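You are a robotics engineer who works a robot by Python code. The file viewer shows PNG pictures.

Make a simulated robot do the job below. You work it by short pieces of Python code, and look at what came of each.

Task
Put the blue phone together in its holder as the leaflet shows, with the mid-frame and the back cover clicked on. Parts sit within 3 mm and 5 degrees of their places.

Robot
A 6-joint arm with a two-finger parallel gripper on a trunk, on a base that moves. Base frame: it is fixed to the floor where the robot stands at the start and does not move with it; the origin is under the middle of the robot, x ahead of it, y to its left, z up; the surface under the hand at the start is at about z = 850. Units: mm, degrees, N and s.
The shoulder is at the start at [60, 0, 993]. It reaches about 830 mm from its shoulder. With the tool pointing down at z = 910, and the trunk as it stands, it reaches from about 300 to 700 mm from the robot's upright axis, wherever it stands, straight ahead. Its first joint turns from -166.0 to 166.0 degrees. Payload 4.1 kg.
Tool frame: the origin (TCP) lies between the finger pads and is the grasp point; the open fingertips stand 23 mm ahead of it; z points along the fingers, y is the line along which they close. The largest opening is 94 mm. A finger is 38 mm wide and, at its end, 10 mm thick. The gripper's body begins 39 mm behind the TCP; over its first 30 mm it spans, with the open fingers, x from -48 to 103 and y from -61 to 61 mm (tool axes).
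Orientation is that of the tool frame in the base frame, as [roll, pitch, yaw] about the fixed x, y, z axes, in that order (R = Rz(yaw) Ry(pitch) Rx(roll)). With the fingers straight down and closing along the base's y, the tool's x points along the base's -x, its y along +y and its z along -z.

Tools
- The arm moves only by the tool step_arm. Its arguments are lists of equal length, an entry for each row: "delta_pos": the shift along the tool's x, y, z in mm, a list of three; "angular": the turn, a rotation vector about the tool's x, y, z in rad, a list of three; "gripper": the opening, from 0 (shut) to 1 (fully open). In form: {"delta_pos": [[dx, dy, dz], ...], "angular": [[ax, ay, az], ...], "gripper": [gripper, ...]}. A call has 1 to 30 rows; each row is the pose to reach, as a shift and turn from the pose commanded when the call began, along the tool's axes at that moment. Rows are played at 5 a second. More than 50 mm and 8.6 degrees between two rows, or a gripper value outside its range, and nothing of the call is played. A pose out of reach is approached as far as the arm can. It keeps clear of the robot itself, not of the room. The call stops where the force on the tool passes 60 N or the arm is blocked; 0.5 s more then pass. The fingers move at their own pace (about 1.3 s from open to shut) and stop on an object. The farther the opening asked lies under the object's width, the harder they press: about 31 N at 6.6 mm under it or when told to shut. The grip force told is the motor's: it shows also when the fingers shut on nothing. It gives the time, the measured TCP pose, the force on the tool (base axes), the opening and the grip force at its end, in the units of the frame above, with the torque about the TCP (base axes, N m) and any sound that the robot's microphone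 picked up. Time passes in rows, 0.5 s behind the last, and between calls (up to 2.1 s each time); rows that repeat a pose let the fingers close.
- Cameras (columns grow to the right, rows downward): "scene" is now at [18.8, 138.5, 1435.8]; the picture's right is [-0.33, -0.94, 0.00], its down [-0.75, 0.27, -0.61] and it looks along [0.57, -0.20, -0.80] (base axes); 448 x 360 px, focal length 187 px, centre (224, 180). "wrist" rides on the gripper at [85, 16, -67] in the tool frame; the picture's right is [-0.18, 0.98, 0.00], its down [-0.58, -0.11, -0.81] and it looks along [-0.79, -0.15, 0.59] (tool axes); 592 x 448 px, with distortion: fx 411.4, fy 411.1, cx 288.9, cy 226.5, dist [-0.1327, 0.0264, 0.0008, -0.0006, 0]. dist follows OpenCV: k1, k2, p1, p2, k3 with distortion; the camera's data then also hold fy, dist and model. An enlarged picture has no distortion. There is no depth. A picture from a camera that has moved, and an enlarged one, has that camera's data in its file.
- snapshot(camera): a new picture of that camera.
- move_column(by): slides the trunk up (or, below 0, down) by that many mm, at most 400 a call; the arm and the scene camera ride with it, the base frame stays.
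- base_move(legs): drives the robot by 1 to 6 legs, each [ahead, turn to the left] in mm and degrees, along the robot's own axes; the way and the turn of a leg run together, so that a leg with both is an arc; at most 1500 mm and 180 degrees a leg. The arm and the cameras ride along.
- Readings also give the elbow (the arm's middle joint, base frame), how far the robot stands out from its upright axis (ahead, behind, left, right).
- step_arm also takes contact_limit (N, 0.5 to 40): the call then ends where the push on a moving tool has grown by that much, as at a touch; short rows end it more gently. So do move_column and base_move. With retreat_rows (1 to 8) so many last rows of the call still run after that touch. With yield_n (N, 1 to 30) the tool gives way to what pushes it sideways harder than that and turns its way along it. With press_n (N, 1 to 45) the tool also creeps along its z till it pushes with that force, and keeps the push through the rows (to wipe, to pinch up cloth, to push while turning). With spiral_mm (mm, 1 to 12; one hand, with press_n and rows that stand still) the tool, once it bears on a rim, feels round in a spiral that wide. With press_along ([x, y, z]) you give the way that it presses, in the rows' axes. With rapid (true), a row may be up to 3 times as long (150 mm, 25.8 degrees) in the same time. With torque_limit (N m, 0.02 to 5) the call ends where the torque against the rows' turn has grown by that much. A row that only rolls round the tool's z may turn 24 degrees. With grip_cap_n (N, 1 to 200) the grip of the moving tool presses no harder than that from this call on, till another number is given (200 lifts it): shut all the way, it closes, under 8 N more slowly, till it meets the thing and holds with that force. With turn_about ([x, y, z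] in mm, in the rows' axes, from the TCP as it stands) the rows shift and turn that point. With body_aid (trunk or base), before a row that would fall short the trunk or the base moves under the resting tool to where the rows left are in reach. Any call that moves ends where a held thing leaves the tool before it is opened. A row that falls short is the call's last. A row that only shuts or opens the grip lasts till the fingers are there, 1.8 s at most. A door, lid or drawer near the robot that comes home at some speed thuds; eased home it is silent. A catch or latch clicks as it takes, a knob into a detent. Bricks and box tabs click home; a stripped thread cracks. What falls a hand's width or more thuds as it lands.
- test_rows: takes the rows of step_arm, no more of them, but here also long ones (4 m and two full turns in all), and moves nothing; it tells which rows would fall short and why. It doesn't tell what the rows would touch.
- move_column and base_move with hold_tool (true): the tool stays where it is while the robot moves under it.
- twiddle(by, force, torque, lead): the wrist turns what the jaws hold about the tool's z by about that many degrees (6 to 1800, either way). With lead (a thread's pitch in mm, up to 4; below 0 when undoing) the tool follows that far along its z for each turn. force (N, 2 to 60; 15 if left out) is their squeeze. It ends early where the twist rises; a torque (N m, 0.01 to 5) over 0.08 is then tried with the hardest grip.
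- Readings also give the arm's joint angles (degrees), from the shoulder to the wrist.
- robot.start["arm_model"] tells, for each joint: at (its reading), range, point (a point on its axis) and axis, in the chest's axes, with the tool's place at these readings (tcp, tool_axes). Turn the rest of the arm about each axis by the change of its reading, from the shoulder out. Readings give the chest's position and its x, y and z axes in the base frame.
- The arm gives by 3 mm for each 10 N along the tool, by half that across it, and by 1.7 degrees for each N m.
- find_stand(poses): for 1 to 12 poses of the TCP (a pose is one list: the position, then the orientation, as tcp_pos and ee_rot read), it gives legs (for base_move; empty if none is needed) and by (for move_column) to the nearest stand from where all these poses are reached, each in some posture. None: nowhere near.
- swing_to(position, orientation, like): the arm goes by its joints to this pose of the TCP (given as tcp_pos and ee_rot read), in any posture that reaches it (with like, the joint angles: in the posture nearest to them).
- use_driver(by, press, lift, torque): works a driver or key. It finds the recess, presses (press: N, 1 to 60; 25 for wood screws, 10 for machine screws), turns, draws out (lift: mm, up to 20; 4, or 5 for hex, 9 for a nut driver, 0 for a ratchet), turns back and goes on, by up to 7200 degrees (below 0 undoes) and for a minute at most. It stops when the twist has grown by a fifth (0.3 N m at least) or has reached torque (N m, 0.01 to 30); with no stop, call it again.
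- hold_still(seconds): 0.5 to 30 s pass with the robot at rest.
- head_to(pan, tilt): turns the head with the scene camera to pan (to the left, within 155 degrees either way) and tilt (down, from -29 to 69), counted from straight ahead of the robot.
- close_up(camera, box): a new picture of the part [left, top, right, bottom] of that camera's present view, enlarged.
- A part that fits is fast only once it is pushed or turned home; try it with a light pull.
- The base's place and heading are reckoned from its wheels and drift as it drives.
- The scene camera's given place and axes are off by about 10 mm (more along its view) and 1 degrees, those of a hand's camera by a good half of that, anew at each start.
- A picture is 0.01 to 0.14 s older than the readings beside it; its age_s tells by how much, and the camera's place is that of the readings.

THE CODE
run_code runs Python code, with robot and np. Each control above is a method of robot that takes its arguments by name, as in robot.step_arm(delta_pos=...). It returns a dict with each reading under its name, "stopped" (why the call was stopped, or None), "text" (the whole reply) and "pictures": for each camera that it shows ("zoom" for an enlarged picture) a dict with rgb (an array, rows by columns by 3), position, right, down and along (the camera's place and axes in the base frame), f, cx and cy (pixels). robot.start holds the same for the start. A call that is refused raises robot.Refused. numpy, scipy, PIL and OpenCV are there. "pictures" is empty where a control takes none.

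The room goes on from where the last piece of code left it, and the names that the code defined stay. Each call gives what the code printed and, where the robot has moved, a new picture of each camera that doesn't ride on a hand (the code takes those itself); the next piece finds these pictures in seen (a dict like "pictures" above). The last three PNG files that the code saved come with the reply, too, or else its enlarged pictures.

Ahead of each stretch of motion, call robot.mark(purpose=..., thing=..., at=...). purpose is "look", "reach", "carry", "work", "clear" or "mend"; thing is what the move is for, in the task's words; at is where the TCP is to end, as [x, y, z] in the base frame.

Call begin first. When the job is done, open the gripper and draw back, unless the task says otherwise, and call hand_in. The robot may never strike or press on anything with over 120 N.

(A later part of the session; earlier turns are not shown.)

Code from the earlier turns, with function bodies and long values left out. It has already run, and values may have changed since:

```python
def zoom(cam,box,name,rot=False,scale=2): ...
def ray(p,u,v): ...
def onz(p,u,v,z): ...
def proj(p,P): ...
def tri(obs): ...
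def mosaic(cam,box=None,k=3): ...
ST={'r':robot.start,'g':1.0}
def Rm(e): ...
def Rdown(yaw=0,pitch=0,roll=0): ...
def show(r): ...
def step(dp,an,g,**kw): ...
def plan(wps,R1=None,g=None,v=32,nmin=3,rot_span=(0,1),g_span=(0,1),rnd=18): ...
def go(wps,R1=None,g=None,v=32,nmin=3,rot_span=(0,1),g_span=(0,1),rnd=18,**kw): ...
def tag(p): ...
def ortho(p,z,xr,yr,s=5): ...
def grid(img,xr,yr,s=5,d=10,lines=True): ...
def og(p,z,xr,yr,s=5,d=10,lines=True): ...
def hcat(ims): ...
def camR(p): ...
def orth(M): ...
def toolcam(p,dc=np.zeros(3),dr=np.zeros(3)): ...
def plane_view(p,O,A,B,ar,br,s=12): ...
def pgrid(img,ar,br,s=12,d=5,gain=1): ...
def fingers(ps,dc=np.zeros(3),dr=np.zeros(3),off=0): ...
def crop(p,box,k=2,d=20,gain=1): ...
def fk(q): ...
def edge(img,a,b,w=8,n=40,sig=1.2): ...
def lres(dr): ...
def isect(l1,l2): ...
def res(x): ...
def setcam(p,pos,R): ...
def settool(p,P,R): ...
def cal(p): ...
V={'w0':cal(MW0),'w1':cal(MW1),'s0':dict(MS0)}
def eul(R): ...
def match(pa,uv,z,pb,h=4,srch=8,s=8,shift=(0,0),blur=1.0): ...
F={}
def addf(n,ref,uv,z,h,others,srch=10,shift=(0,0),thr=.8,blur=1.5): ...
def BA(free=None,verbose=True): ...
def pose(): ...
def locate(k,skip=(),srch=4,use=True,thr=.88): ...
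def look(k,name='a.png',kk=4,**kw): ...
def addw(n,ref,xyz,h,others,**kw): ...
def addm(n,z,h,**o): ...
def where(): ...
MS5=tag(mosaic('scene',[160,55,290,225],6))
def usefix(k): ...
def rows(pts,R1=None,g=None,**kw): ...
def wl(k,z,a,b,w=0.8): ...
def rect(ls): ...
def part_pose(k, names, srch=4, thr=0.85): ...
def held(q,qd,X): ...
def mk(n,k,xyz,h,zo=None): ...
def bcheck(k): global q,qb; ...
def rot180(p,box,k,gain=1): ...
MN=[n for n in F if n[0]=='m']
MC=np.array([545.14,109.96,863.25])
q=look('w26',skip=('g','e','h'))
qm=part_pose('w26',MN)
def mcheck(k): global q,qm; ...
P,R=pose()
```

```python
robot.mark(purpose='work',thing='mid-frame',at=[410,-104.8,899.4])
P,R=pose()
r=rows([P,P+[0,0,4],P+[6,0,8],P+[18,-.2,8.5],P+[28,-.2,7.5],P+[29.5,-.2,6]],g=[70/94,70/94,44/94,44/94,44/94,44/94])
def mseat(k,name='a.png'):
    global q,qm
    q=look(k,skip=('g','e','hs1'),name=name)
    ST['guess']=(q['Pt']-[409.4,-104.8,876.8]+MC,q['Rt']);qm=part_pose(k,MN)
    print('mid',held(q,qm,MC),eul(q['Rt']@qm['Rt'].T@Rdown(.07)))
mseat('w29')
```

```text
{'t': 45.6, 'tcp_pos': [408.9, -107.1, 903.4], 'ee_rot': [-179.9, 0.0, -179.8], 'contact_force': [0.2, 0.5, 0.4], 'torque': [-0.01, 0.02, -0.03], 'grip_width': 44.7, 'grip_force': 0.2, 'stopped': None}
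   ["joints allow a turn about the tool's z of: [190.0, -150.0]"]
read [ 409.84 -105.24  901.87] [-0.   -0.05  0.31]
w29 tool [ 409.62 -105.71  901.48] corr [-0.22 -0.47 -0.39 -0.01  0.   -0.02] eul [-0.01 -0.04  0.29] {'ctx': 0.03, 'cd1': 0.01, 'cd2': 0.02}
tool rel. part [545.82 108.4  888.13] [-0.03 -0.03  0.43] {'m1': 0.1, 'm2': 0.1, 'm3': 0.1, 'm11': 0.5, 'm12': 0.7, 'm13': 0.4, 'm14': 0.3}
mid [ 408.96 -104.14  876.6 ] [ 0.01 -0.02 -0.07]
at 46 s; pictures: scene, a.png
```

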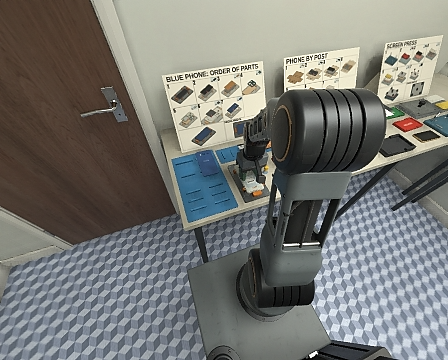

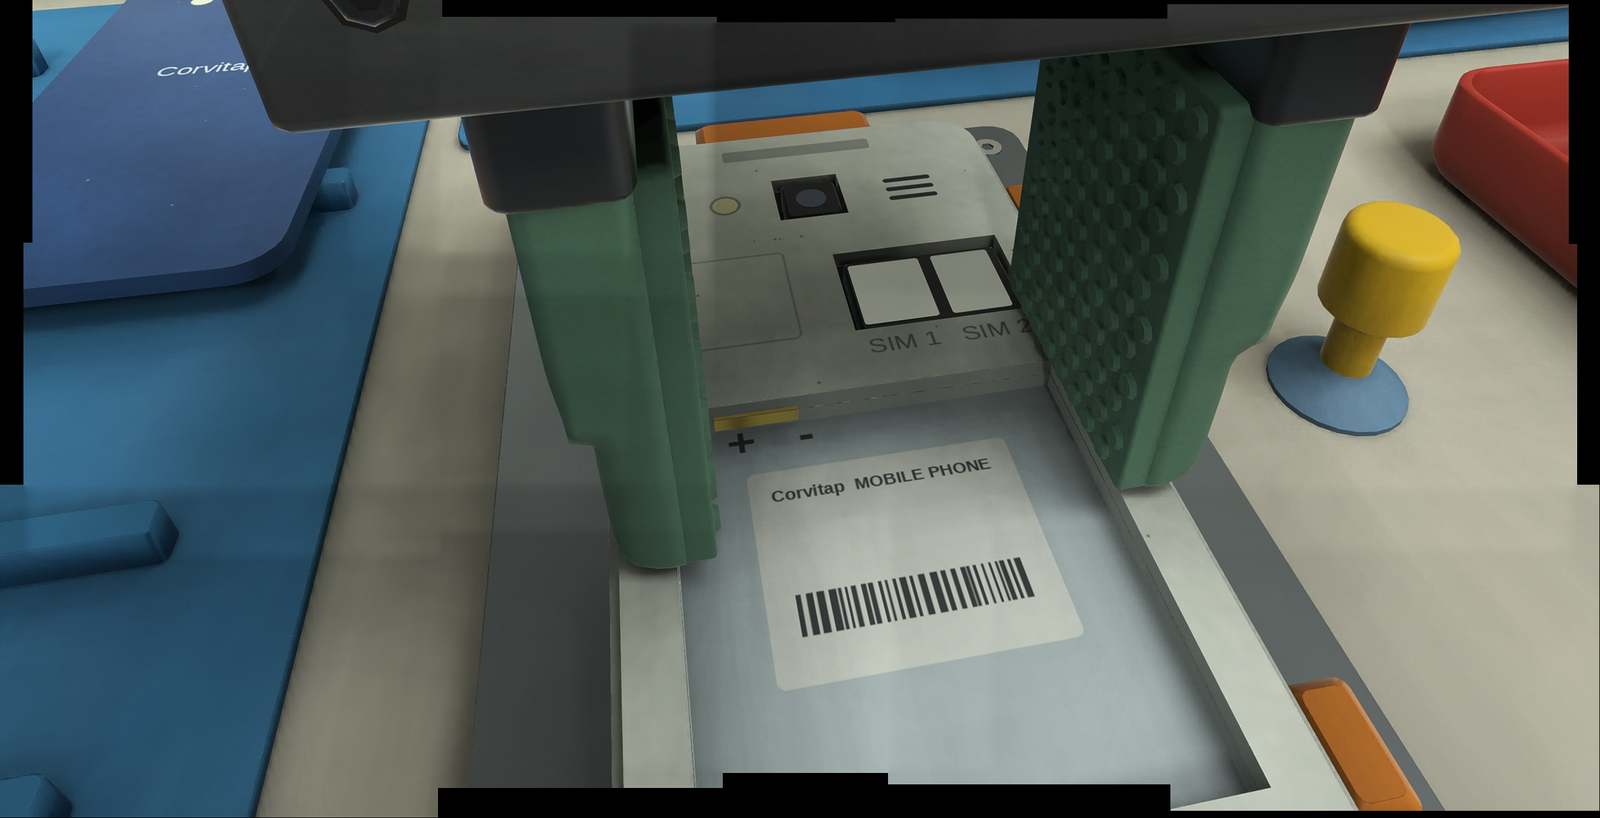

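```python
P,R=pose()
r=rows([P+[0,.8,-d] for d in(2,4,6,8,9.5,11,12)],contact_limit=26)
mseat('w30')
hcat([og(V['w29'],870.9,(345,490),(-165,-50),7,5),og(V['w30'],870.9,(345,490),(-165,-50),7,5)]).save('b.png')
```

```text
{'t': 47.4, 'tcp_pos': [408.6, -105.7, 898.8], 'ee_rot': [-180.0, 0.4, -179.8], 'contact_force': [0.3, 0.5, 23.4], 'torque': [0.1, 0.12, 0.0], 'grip_width': 44.7, 'grip_force': 0.1, 'stopped': None}
   ["joints allow a turn about the tool's z of: [190.0, -150.0]", 'heard: snap']
read [ 409.98 -103.28  899.81] [-0.07 -0.33  0.34]
w30 tool [ 409.95 -104.31  898.84] corr [-0.03 -1.04 -0.97 -0.03  0.01 -0.02] eul [-0.09 -0.32  0.32] {'cd1': 0.02, 'cd2': 0.03}
tool rel. part [545.95 109.96 886.42] [-0.04 -0.3   0.36] {'m1': 0.2, 'm2': 0.2, 'm3': 0.1, 'm11': 0.5, 'm12': 0.7, 'm13': 0.3, 'm14': 0.3}
mid [ 409.15 -104.33  875.67] [-0.06 -0.02  0.03]
at 47 s; pictures: scene, a.png, b.png
```

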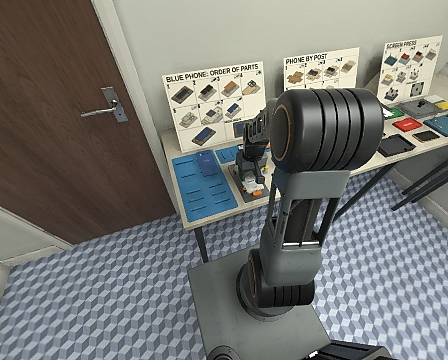

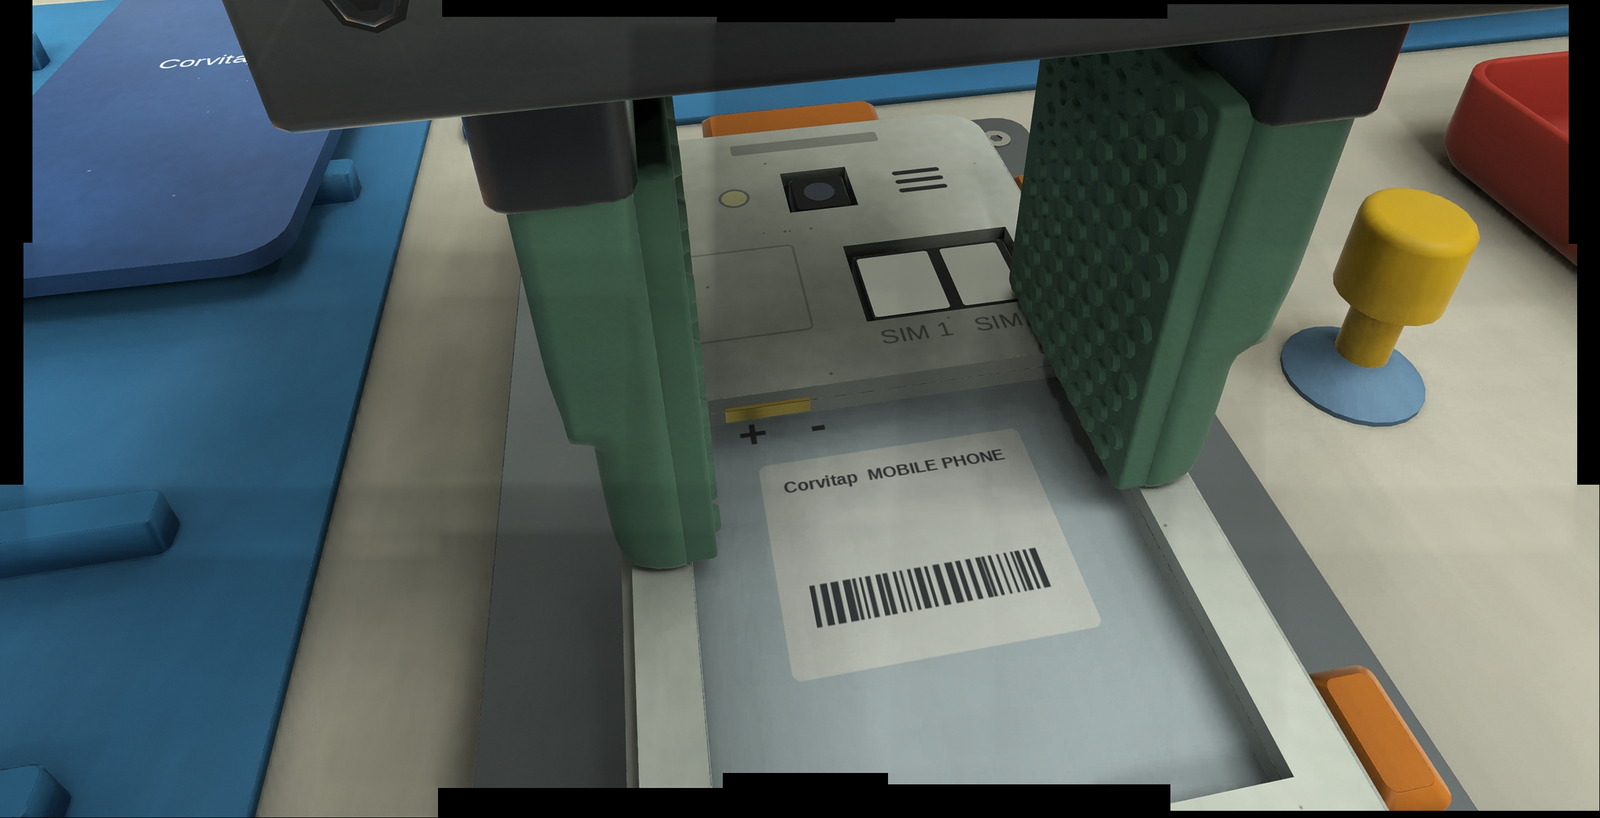

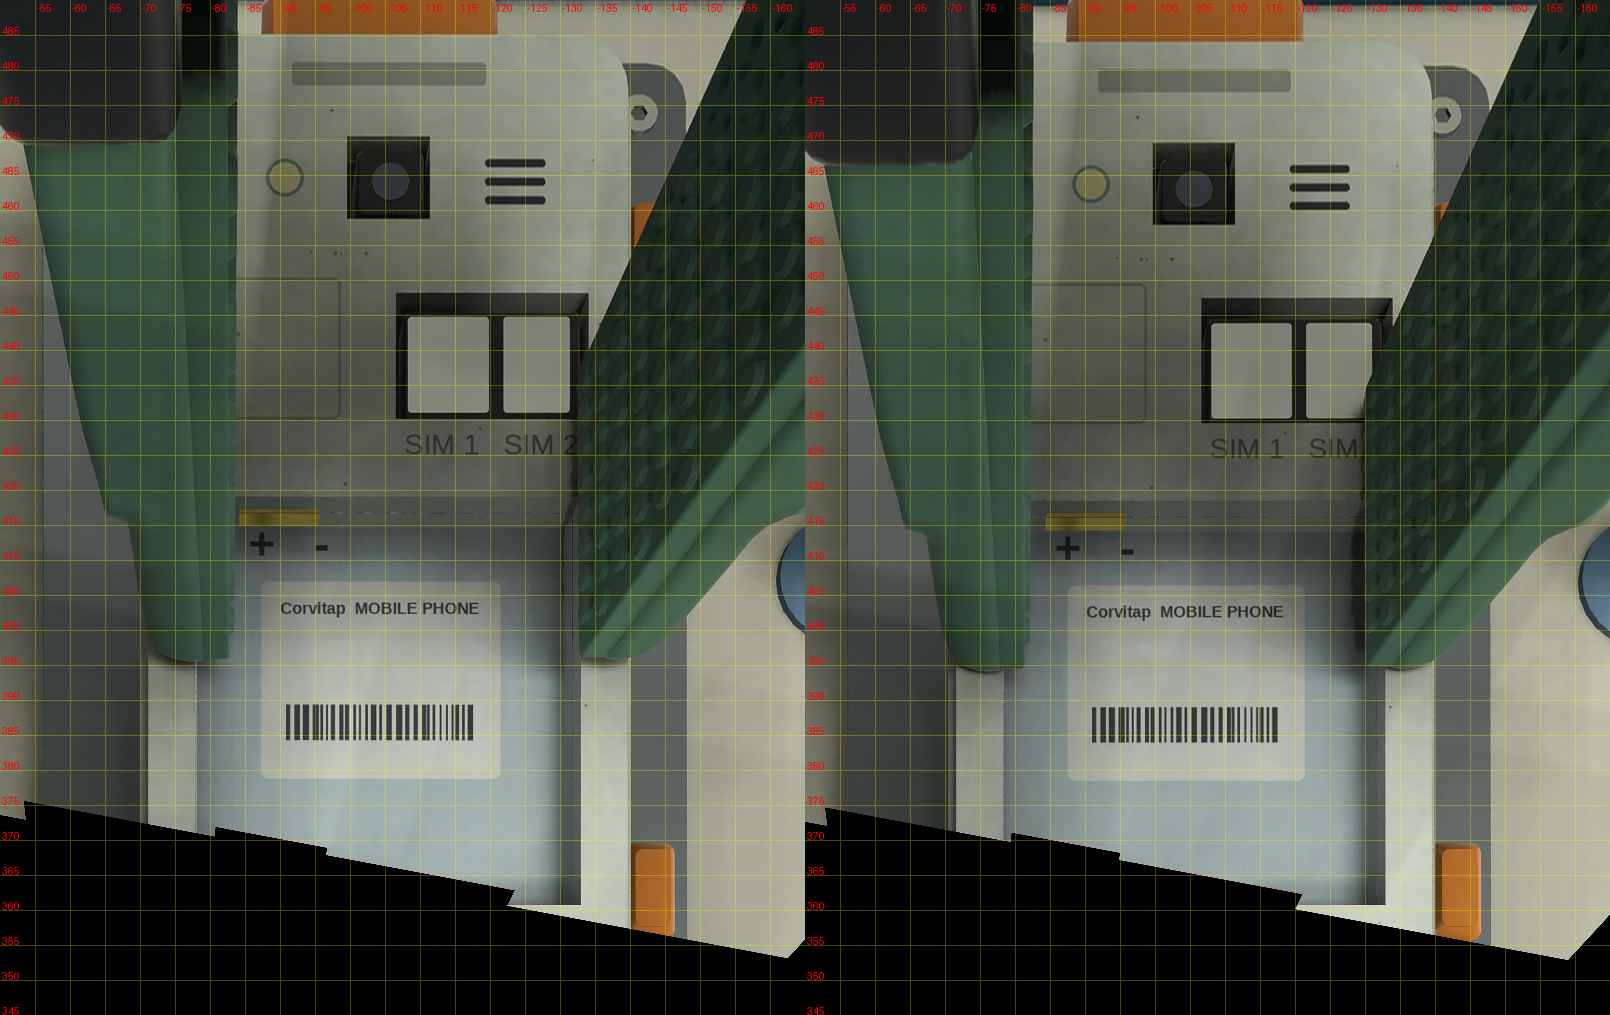

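```python
Rp=Rdown(0.3,-0.05,0)
ST['fix']=(ST['r'],np.array([409.6,-104.9,889.5]),Rp)
robot.mark(purpose='work',thing='mid-frame',at=[450,-104.7,899])
r=rows([[409.6,-104.9,897],[410.5,-104.9,904],[423,-104.8,906],[440,-104.7,906],[449,-104.7,904],[450,-104.7,900],[450,-104.7,896],[450,-104.7,892.5],[450,-104.7,890.3],[450,-104.7,889.3]])
mseat('w31')
```

```text
{'t': 49.4, 'tcp_pos': [451.0, -105.5, 899.6], 'ee_rot': [-179.8, 0.3, -179.8], 'contact_force': [-0.5, -2.8, 19.6], 'torque': [0.04, 0.18, 0.03], 'grip_width': 44.7, 'grip_force': 0.0, 'stopped': None}
   ["joints allow a turn about the tool's z of: [180.0, -150.0]"]
read [ 452.36 -104.53  899.39] [-0.17 -0.23  0.31]
w31 tool [ 451.84 -104.59  898.95] corr [-0.52 -0.06 -0.44 -0.01  0.01 -0.03] eul [-0.18 -0.22  0.29] {'cfl': 0.05, 'ctx': 0.04, 'cd2': 0.01}
tool rel. part [587.66 109.6  886.63] [ 0.24 -0.34  0.44] {'m2': 0.1, 'm3': 0.2, 'm4': 0.2, 'm6': 0.1}
mid [ 409.27 -104.28  875.66] [-0.42  0.12 -0.09]
at 49 s; pictures: scene, a.png
```

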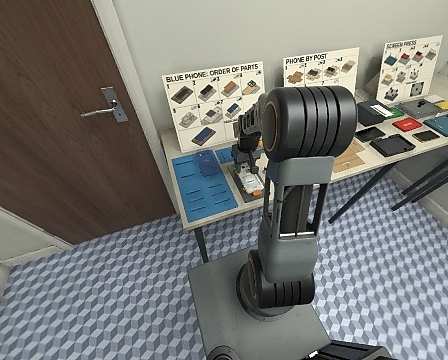

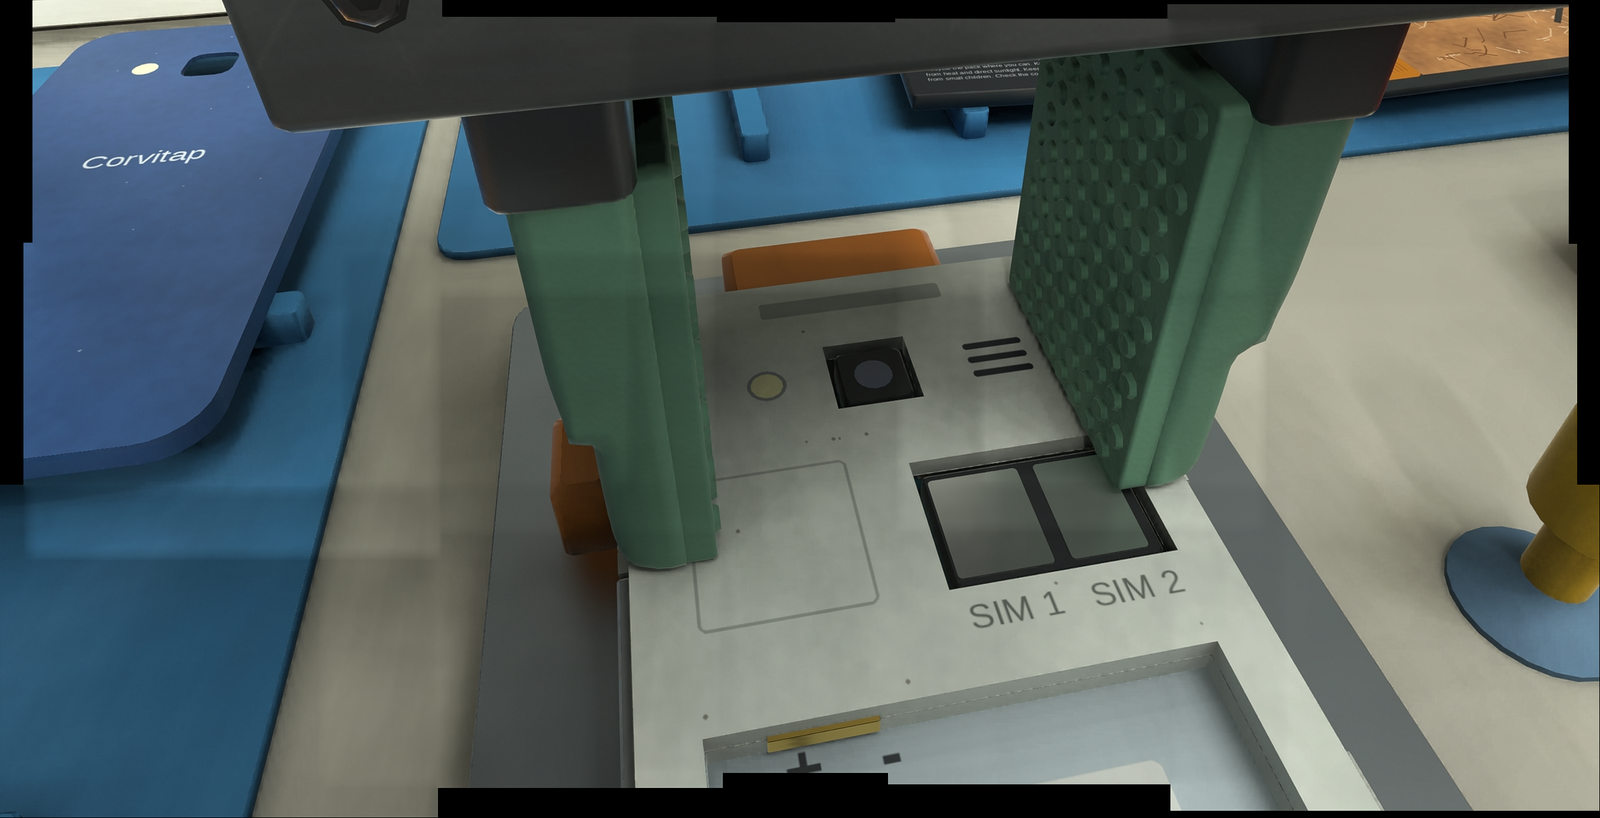

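```python
ST['fix']=(ST['r'],np.array([450.5,-104.7,889.5]),Rp)
robot.mark(purpose='work',thing='mid-frame',at=[370,-104.5,899])
r=rows([[450.5,-104.7,897],[449,-104.7,904],[434,-104.6,907],[410,-104.6,907],[386,-104.5,907],[371.5,-104.5,904],[370,-104.5,900],[370,-104.5,896],[370,-104.5,892.5],[370,-104.5,890.3],[370,-104.5,889.3]])
mseat('w32')
og(q,873.5,(328,372),(-150,-55),14,5).save('b.png')
```

```text
{'t': 51.9, 'tcp_pos': [368.4, -102.6, 899.7], 'ee_rot': [-179.9, 0.2, -179.8], 'contact_force': [-0.7, 4.1, 25.8], 'torque': [0.12, 0.25, -0.01], 'grip_width': 44.7, 'grip_force': 0.1, 'stopped': None}
   ["joints allow a turn about the tool's z of: [190.0, -150.0]"]
read [ 369.66 -102.4   898.63] [-0.   -0.16  0.27]
w32 tool [ 369.47 -102.31  898.52] corr [-0.19  0.09 -0.11  0.    0.    0.01] eul [-0.   -0.15  0.28] {'cd1': 0.02, 'cd2': 0.02}
tool rel. part [505.48 111.93 886.52] [-0.01  0.13  0.33] {'m3': 0.2, 'm4': 0.2, 'm7': 0.2, 'm11': 0.2, 'm12': 0.3, 'm13': 0.1, 'm14': 0.4}
mid [ 409.24 -104.31  875.44] [ 0.01 -0.28  0.02]
at 52 s; pictures: scene, a.png, b.png
```

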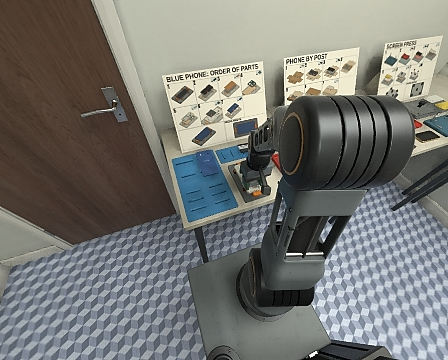

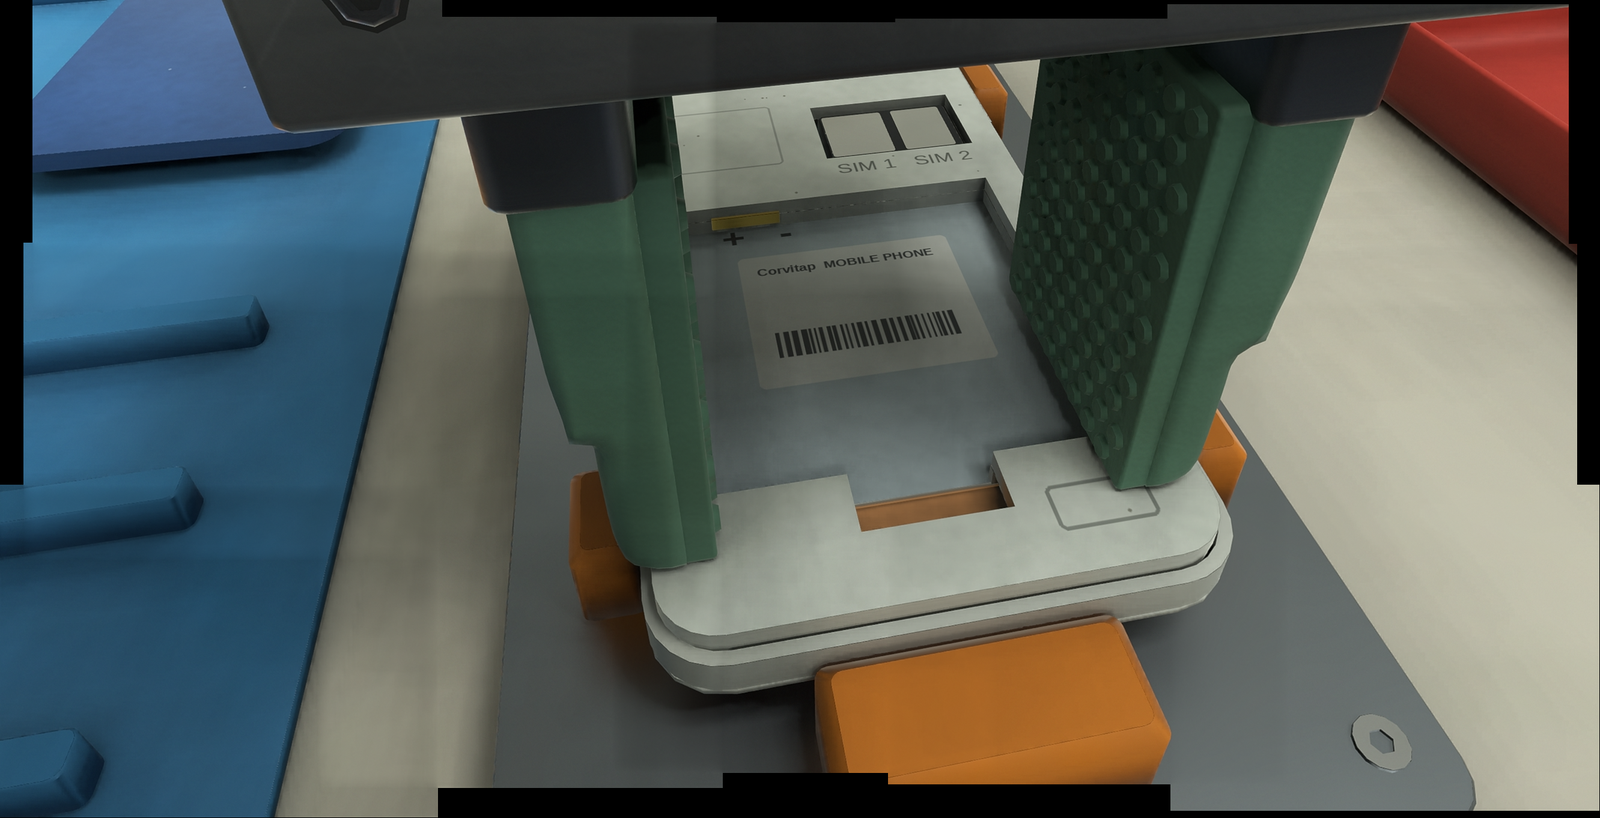

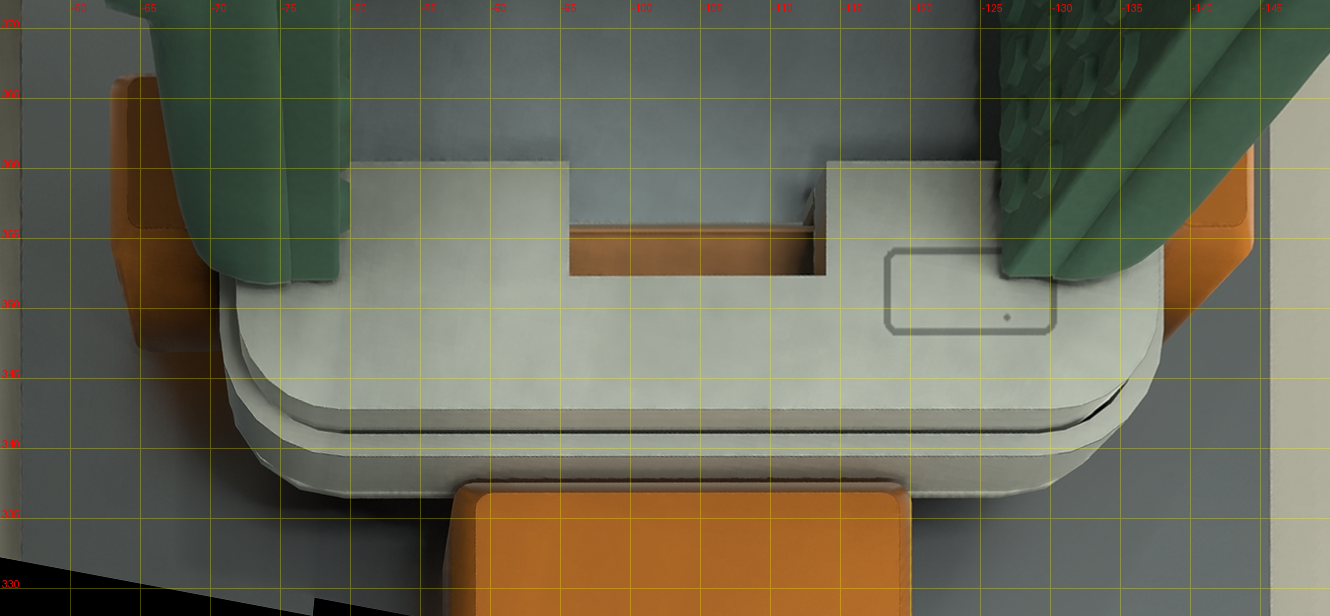

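```python
a=rot180(V['w32'],(1000,480,1260,660),3,1.3);b=rot180(V['w28'],(1030,570,1290,750),3,1.3)
hcat([a.resize((950,658)),b.resize((950,658))]).save('a.png')
a=rot180(V['w32'],(600,540,860,720),3,1.3);b=rot180(V['w28'],(590,610,850,790),3,1.3)
hcat([a.resize((950,658)),b.resize((950,658))]).save('b.png')
```

```text
at 52 s; pictures: a.png, b.png
```

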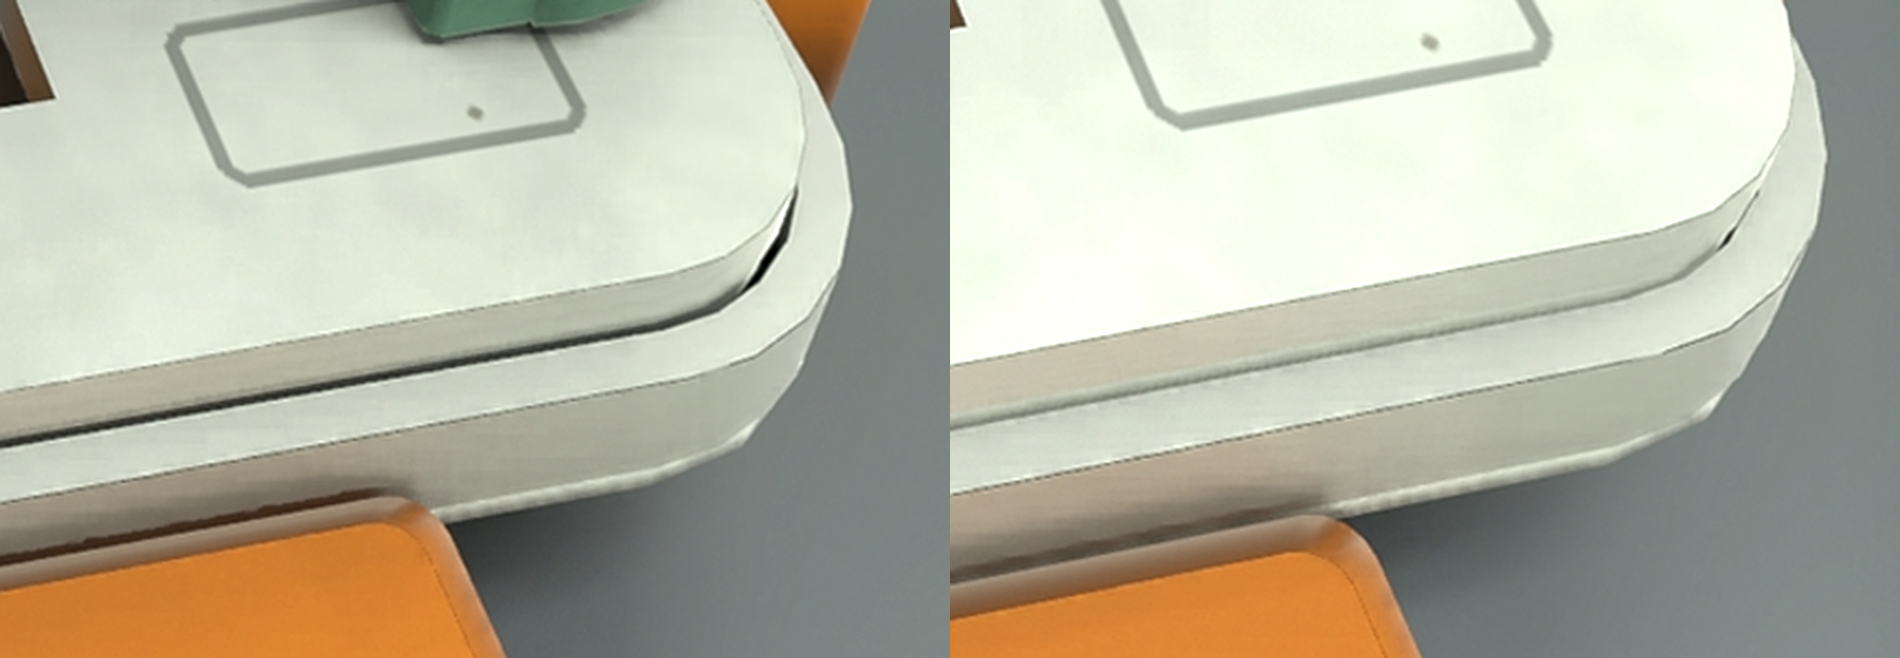

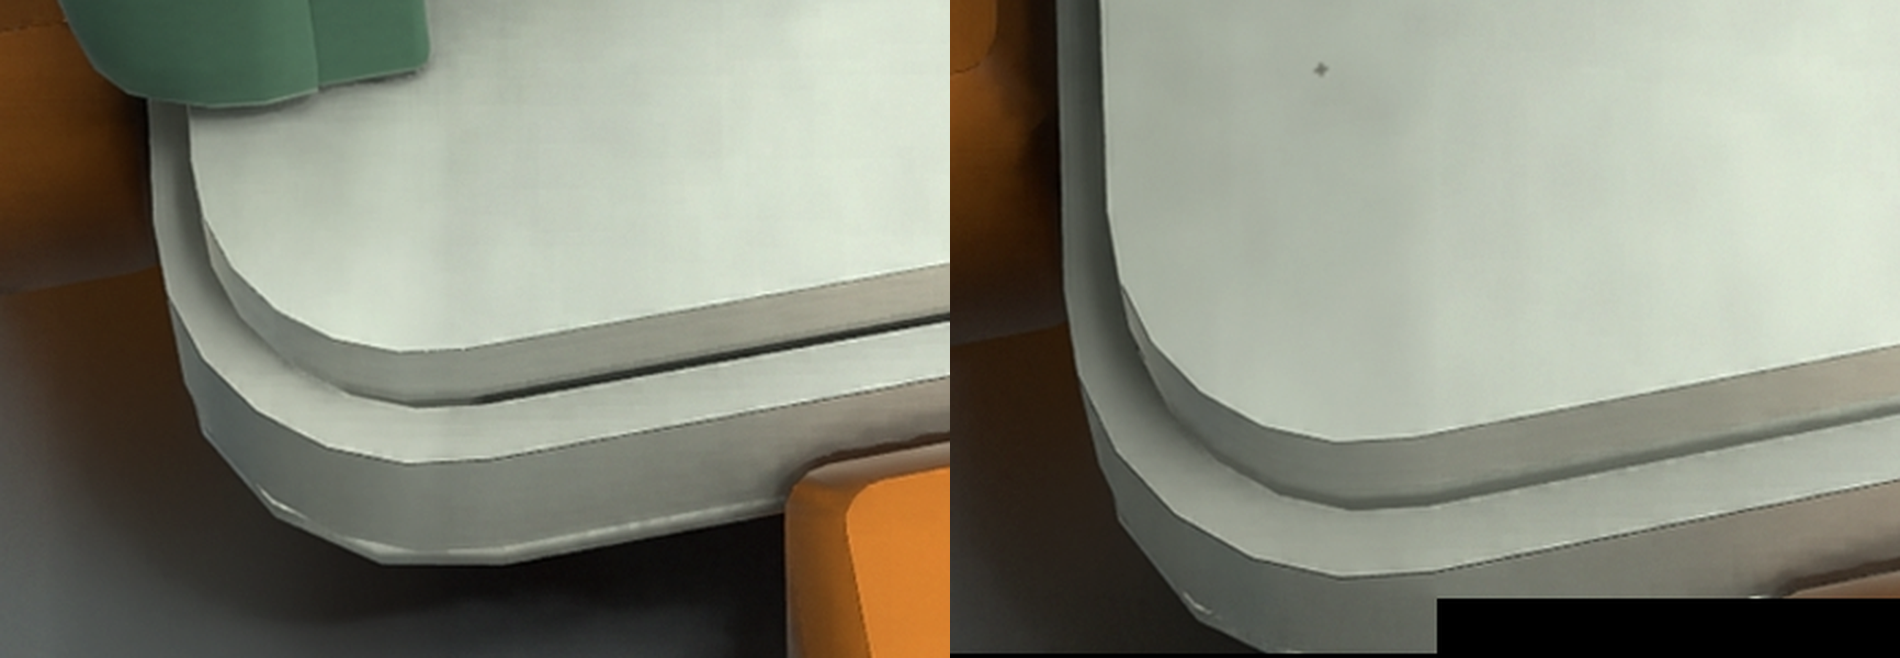

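```python
ST['fix']=(ST['r'],np.array([369.8,-103.5,889.5]),Rp)
robot.mark(purpose='work',thing='mid-frame',at=[382,-104.3,897.3])
r=rows([[369.8,-103.5,897],[371,-103.7,903],[376,-104,905],[380.5,-104.3,904.5],[382,-104.3,903],[382,-104.3,901],[382,-104.3,899.5]],g=[44/94,44/94]+[72/94]*5)
mseat('w33')
```

```text
{'t': 53.6, 'tcp_pos': [380.7, -104.2, 901.1], 'ee_rot': [179.9, 0.0, -179.7], 'contact_force': [0.4, 0.3, 0.2], 'torque': [0.0, -0.01, 0.03], 'grip_width': 71.6, 'grip_force': 0.1, 'stopped': None}
   ["joints allow a turn about the tool's z of: [190.0, -150.0]"]
read [ 381.89 -103.42  900.85] [0.07 0.09 0.33]
w33 tool [ 382.01 -103.92  900.59] corr [ 0.12 -0.5  -0.26 -0.01  0.   -0.02] eul [0.06 0.09 0.31] {'cd1': 0.02, 'cd2': 0.02}
tool rel. part [517.83 110.42 888.33] [0.09 0.08 0.37] {'m1': 0.1, 'm2': 0.1, 'm3': 0.1, 'm4': 0.1, 'm6': 0.1, 'm7': 0.1, 'm9': 0.1, 'm11': 0.2, 'm12': 0.1, 'm13': 0.1, 'm14': 0.1}
mid [ 409.31 -104.42  875.51] [-0.02  0.02  0.01]
at 54 s; pictures: scene, a.png
```

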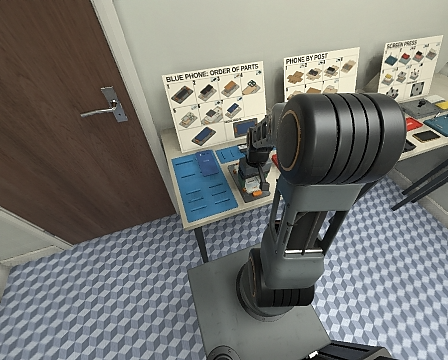

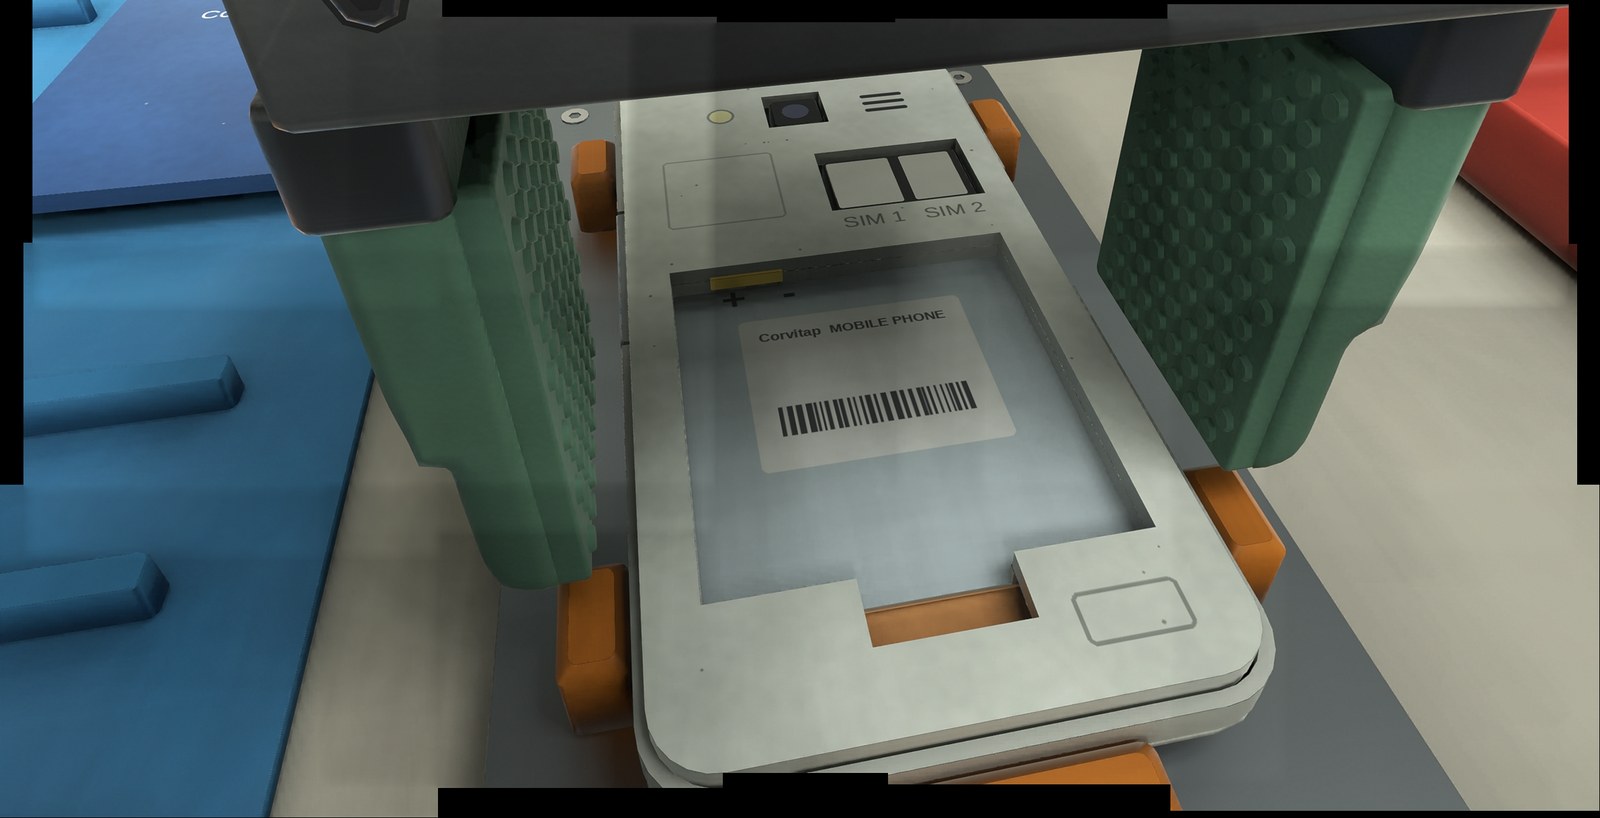

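```python
mk('k1','w33',(*onz(V['w33'],*proj(V['w33'],F['hs1']['X'])[0],858.27)[:2],858.27),3.5)
P,R=pose()
r=rows([P+[0,-.3,-2],P+[0,-.3,-3.7],P+[0,-.3,-3.7],P+[0,-.3,-3.7]],g=[67/94,67/94,67/94,57/94],grip_cap_n=16)
if r['grip_width']<66 and r['grip_width']>62:
    r=step([[0,0,-1],[0,0,-2.2]],[[0,0,0]]*2,[57/94]*2,contact_limit=5)
mseat('w34')
hcat([og(V['w33'],873.5,(328,372),(-150,-55),10,5),og(V['w34'],875.5,(328,372),(-150,-55),10,5)]).save('b.png')
```

```text
{'t': 54.8, 'tcp_pos': [381.2, -105.7, 896.5], 'ee_rot': [179.9, -0.1, -179.8], 'contact_force': [-2.7, 0.8, 0.6], 'torque': [0.01, -0.02, 0.02], 'grip_width': 63.6, 'grip_force': 14.1, 'stopped': None}
   ['mean force: [-0.86, 1.0, 0.11]', "joints allow a turn about the tool's z of: [190.0, -150.0]"]
{'t': 55.4, 'tcp_pos': [381.2, -105.7, 896.5], 'ee_rot': [179.9, -0.1, -179.8], 'contact_force': [-2.7, 1.2, -3.1], 'torque': [-0.01, -0.03, -0.01], 'grip_width': 63.6, 'grip_force': 14.1, 'stopped': None}
   ["joints allow a turn about the tool's z of: [190.0, -150.0]"]
read [ 382.39 -104.87  896.48] [0.06 0.14 0.18]
w34 tool [ 382.02 -104.21  896.61] corr [-0.37  0.65  0.13  0.01 -0.    0.03] eul [0.07 0.13 0.21] {'cd1': 0.03, 'cd2': 0.03}
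tool rel. part [517.4  109.84 884.6 ] [0.11 0.1  0.29] {'m3': 0.2, 'm4': 0.1, 'm5': 0.0, 'm6': 0.1, 'm7': 0.1, 'm9': 0.0, 'm11': 0.2, 'm12': 0.1, 'm13': 0.1, 'm14': 0.1}
mid [ 409.75 -104.15  875.25] [-0.04  0.04 -0.01]
at 55 s; pictures: scene, a.png, b.png
```

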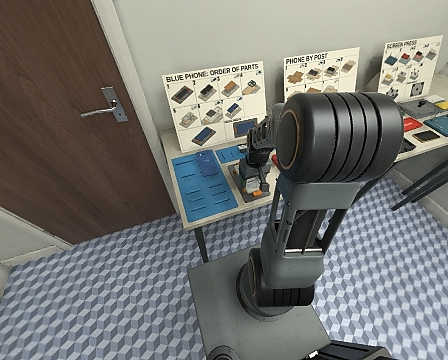

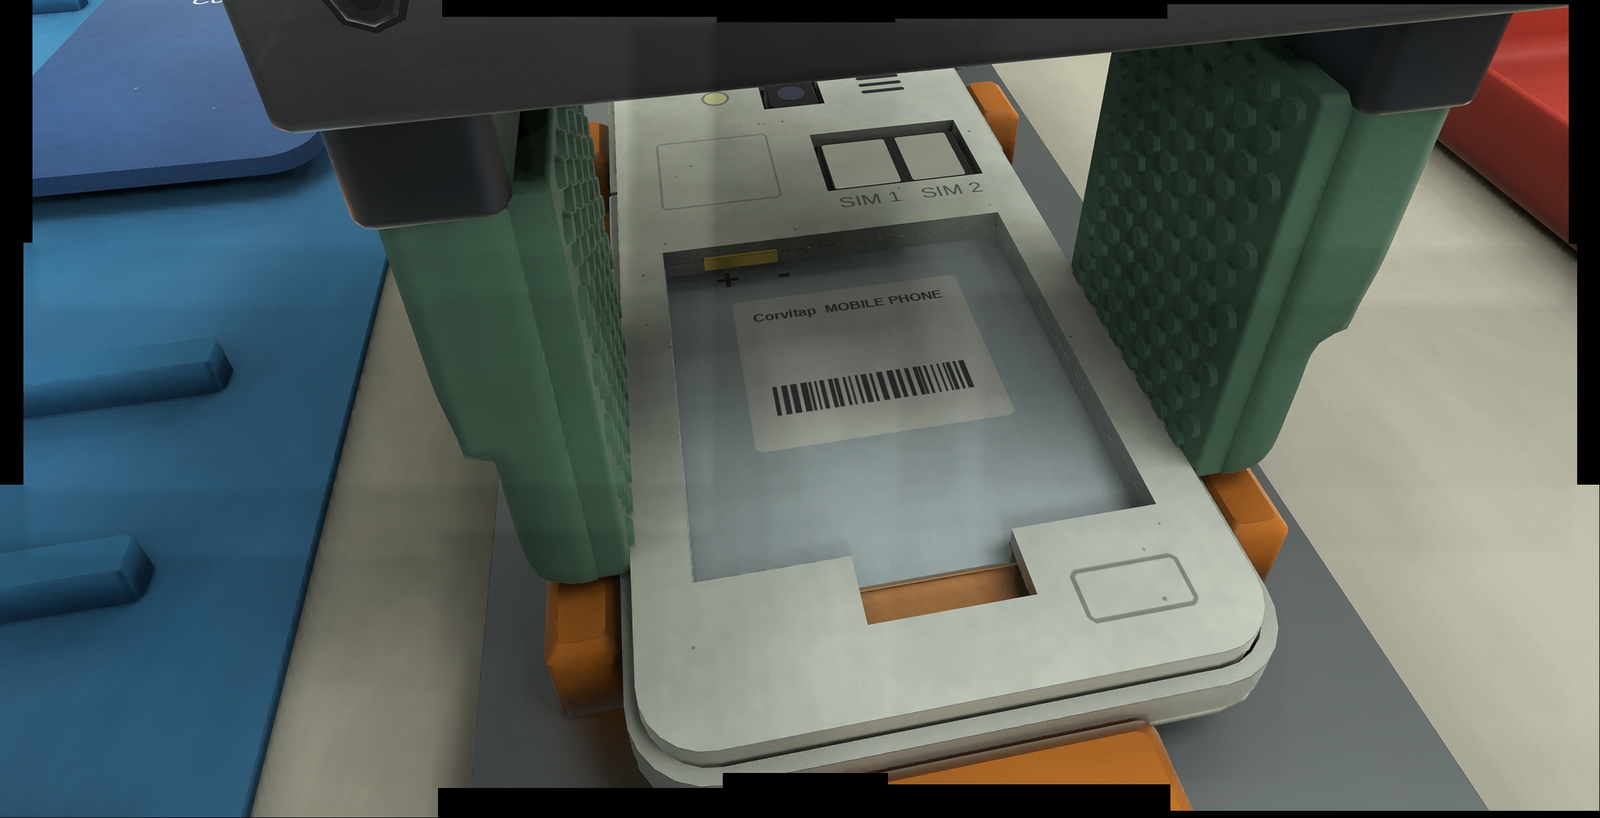

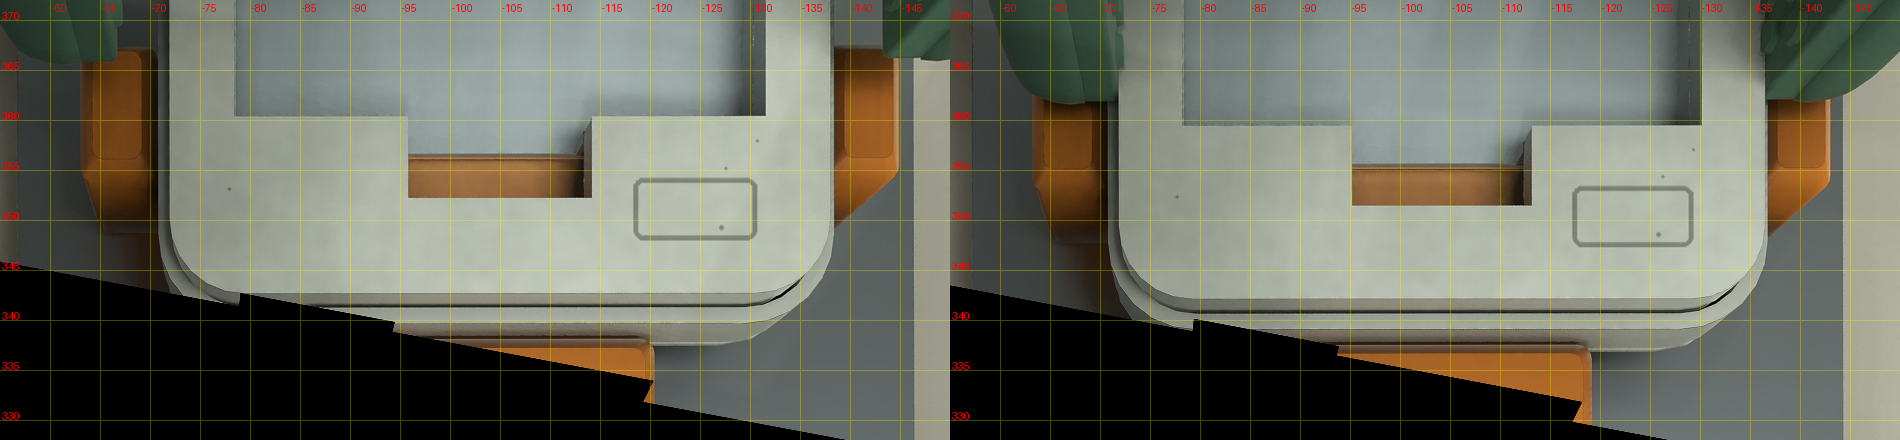

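```python
P,R=pose()
r=rows([P+[-.7,.25,.5]]*3)
mseat('w35')
```

```text
{'t': 56.1, 'tcp_pos': [381.2, -105.6, 896.5], 'ee_rot': [179.9, -0.1, -179.8], 'contact_force': [-0.5, -0.6, -3.1], 'torque': [0.0, 0.02, -0.03], 'grip_width': 63.6, 'grip_force': 13.9, 'stopped': None}
   ['mean force: [-0.42, -0.01, -3.24]', "joints allow a turn about the tool's z of: [190.0, -150.0]"]
read [ 382.33 -104.79  896.53] [0.04 0.1  0.18]
w35 tool [ 381.97 -104.21  896.59] corr [-0.36  0.58  0.06  0.01 -0.    0.03] eul [0.05 0.1  0.2 ] {'cd1': 0.03, 'cd2': 0.02}
tool rel. part [517.4  109.85 884.6 ] [0.11 0.1  0.28] {'m3': 0.2, 'm4': 0.0, 'm5': 0.1, 'm6': 0.2, 'm7': 0.2, 'm9': 0.1, 'm11': 0.2, 'm12': 0.1, 'm13': 0.1, 'm14': 0.1}
mid [ 409.71 -104.16  875.25] [-0.06 -0.   -0.01]
at 56 s; pictures: scene, a.png
```

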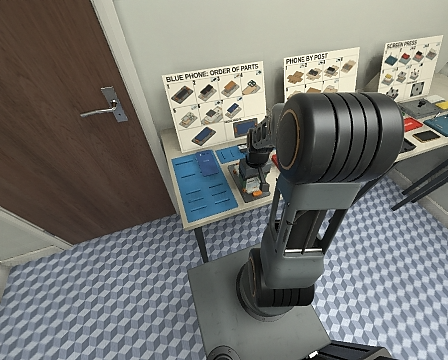

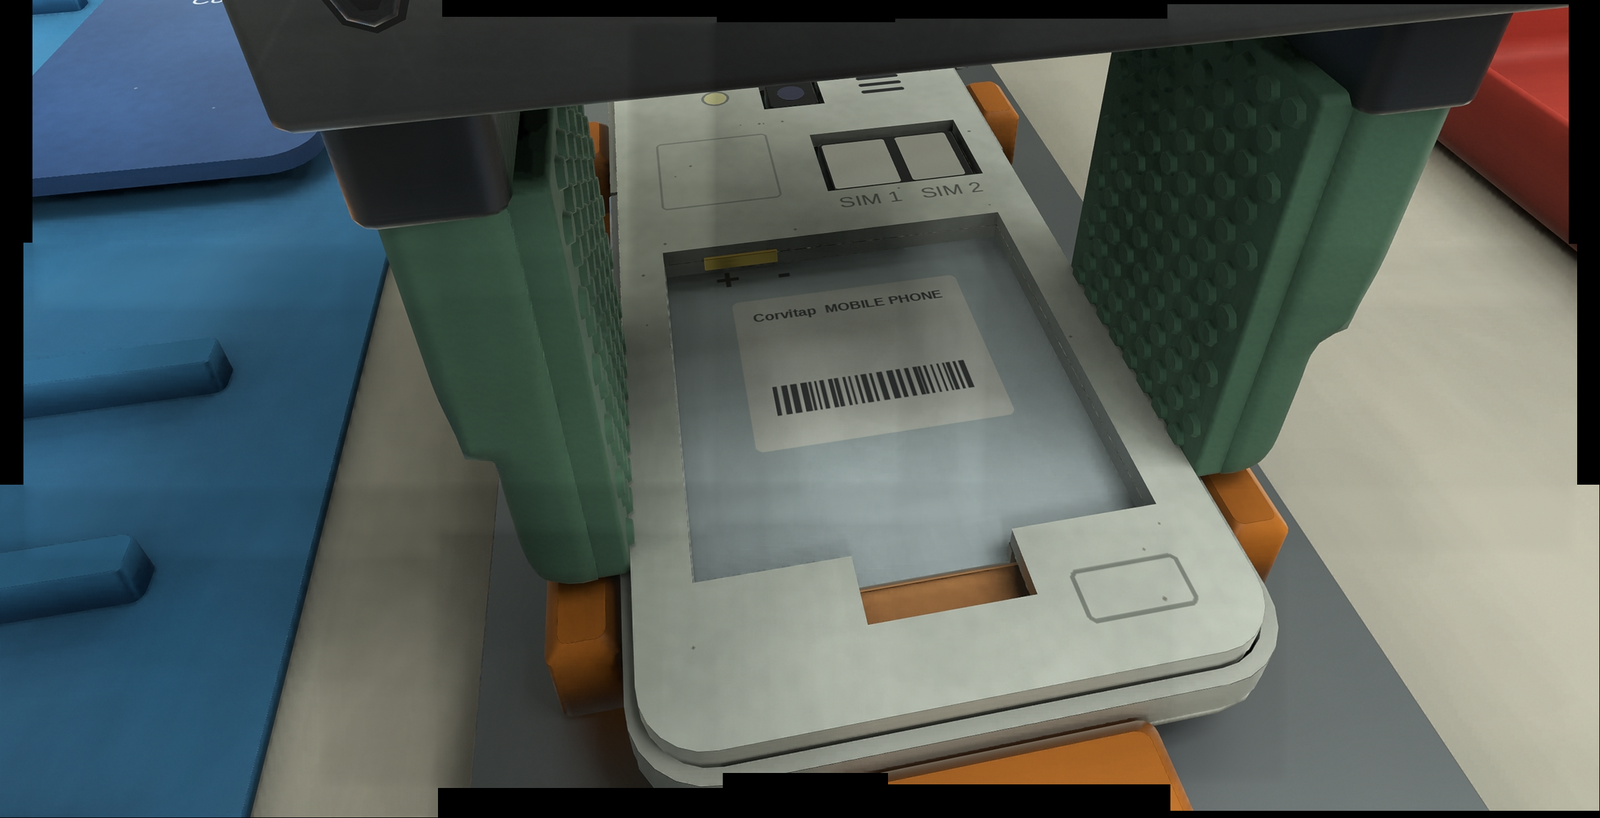

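```python
def scal(p):
    q=dict(p)
    for k in('position','right','down','along'):q[k]=V['s0'][k]
    return q
xr=(535,615);yr=(-205,-125)
hcat([og(V['w0'],862,xr,yr,8,5),og(V['w16'],862,xr,yr,8,5),og(scal(MS5),862,xr,yr,8,5)]).save('a.png')
hcat([og(V['w8'],862,xr,yr,8,5),og(V['w31'],862,xr,yr,8,5)]).point(lambda v:min(255,int(v*1.5))).save('b.png')
```

```text
at 56 s; pictures: a.png, b.png
```

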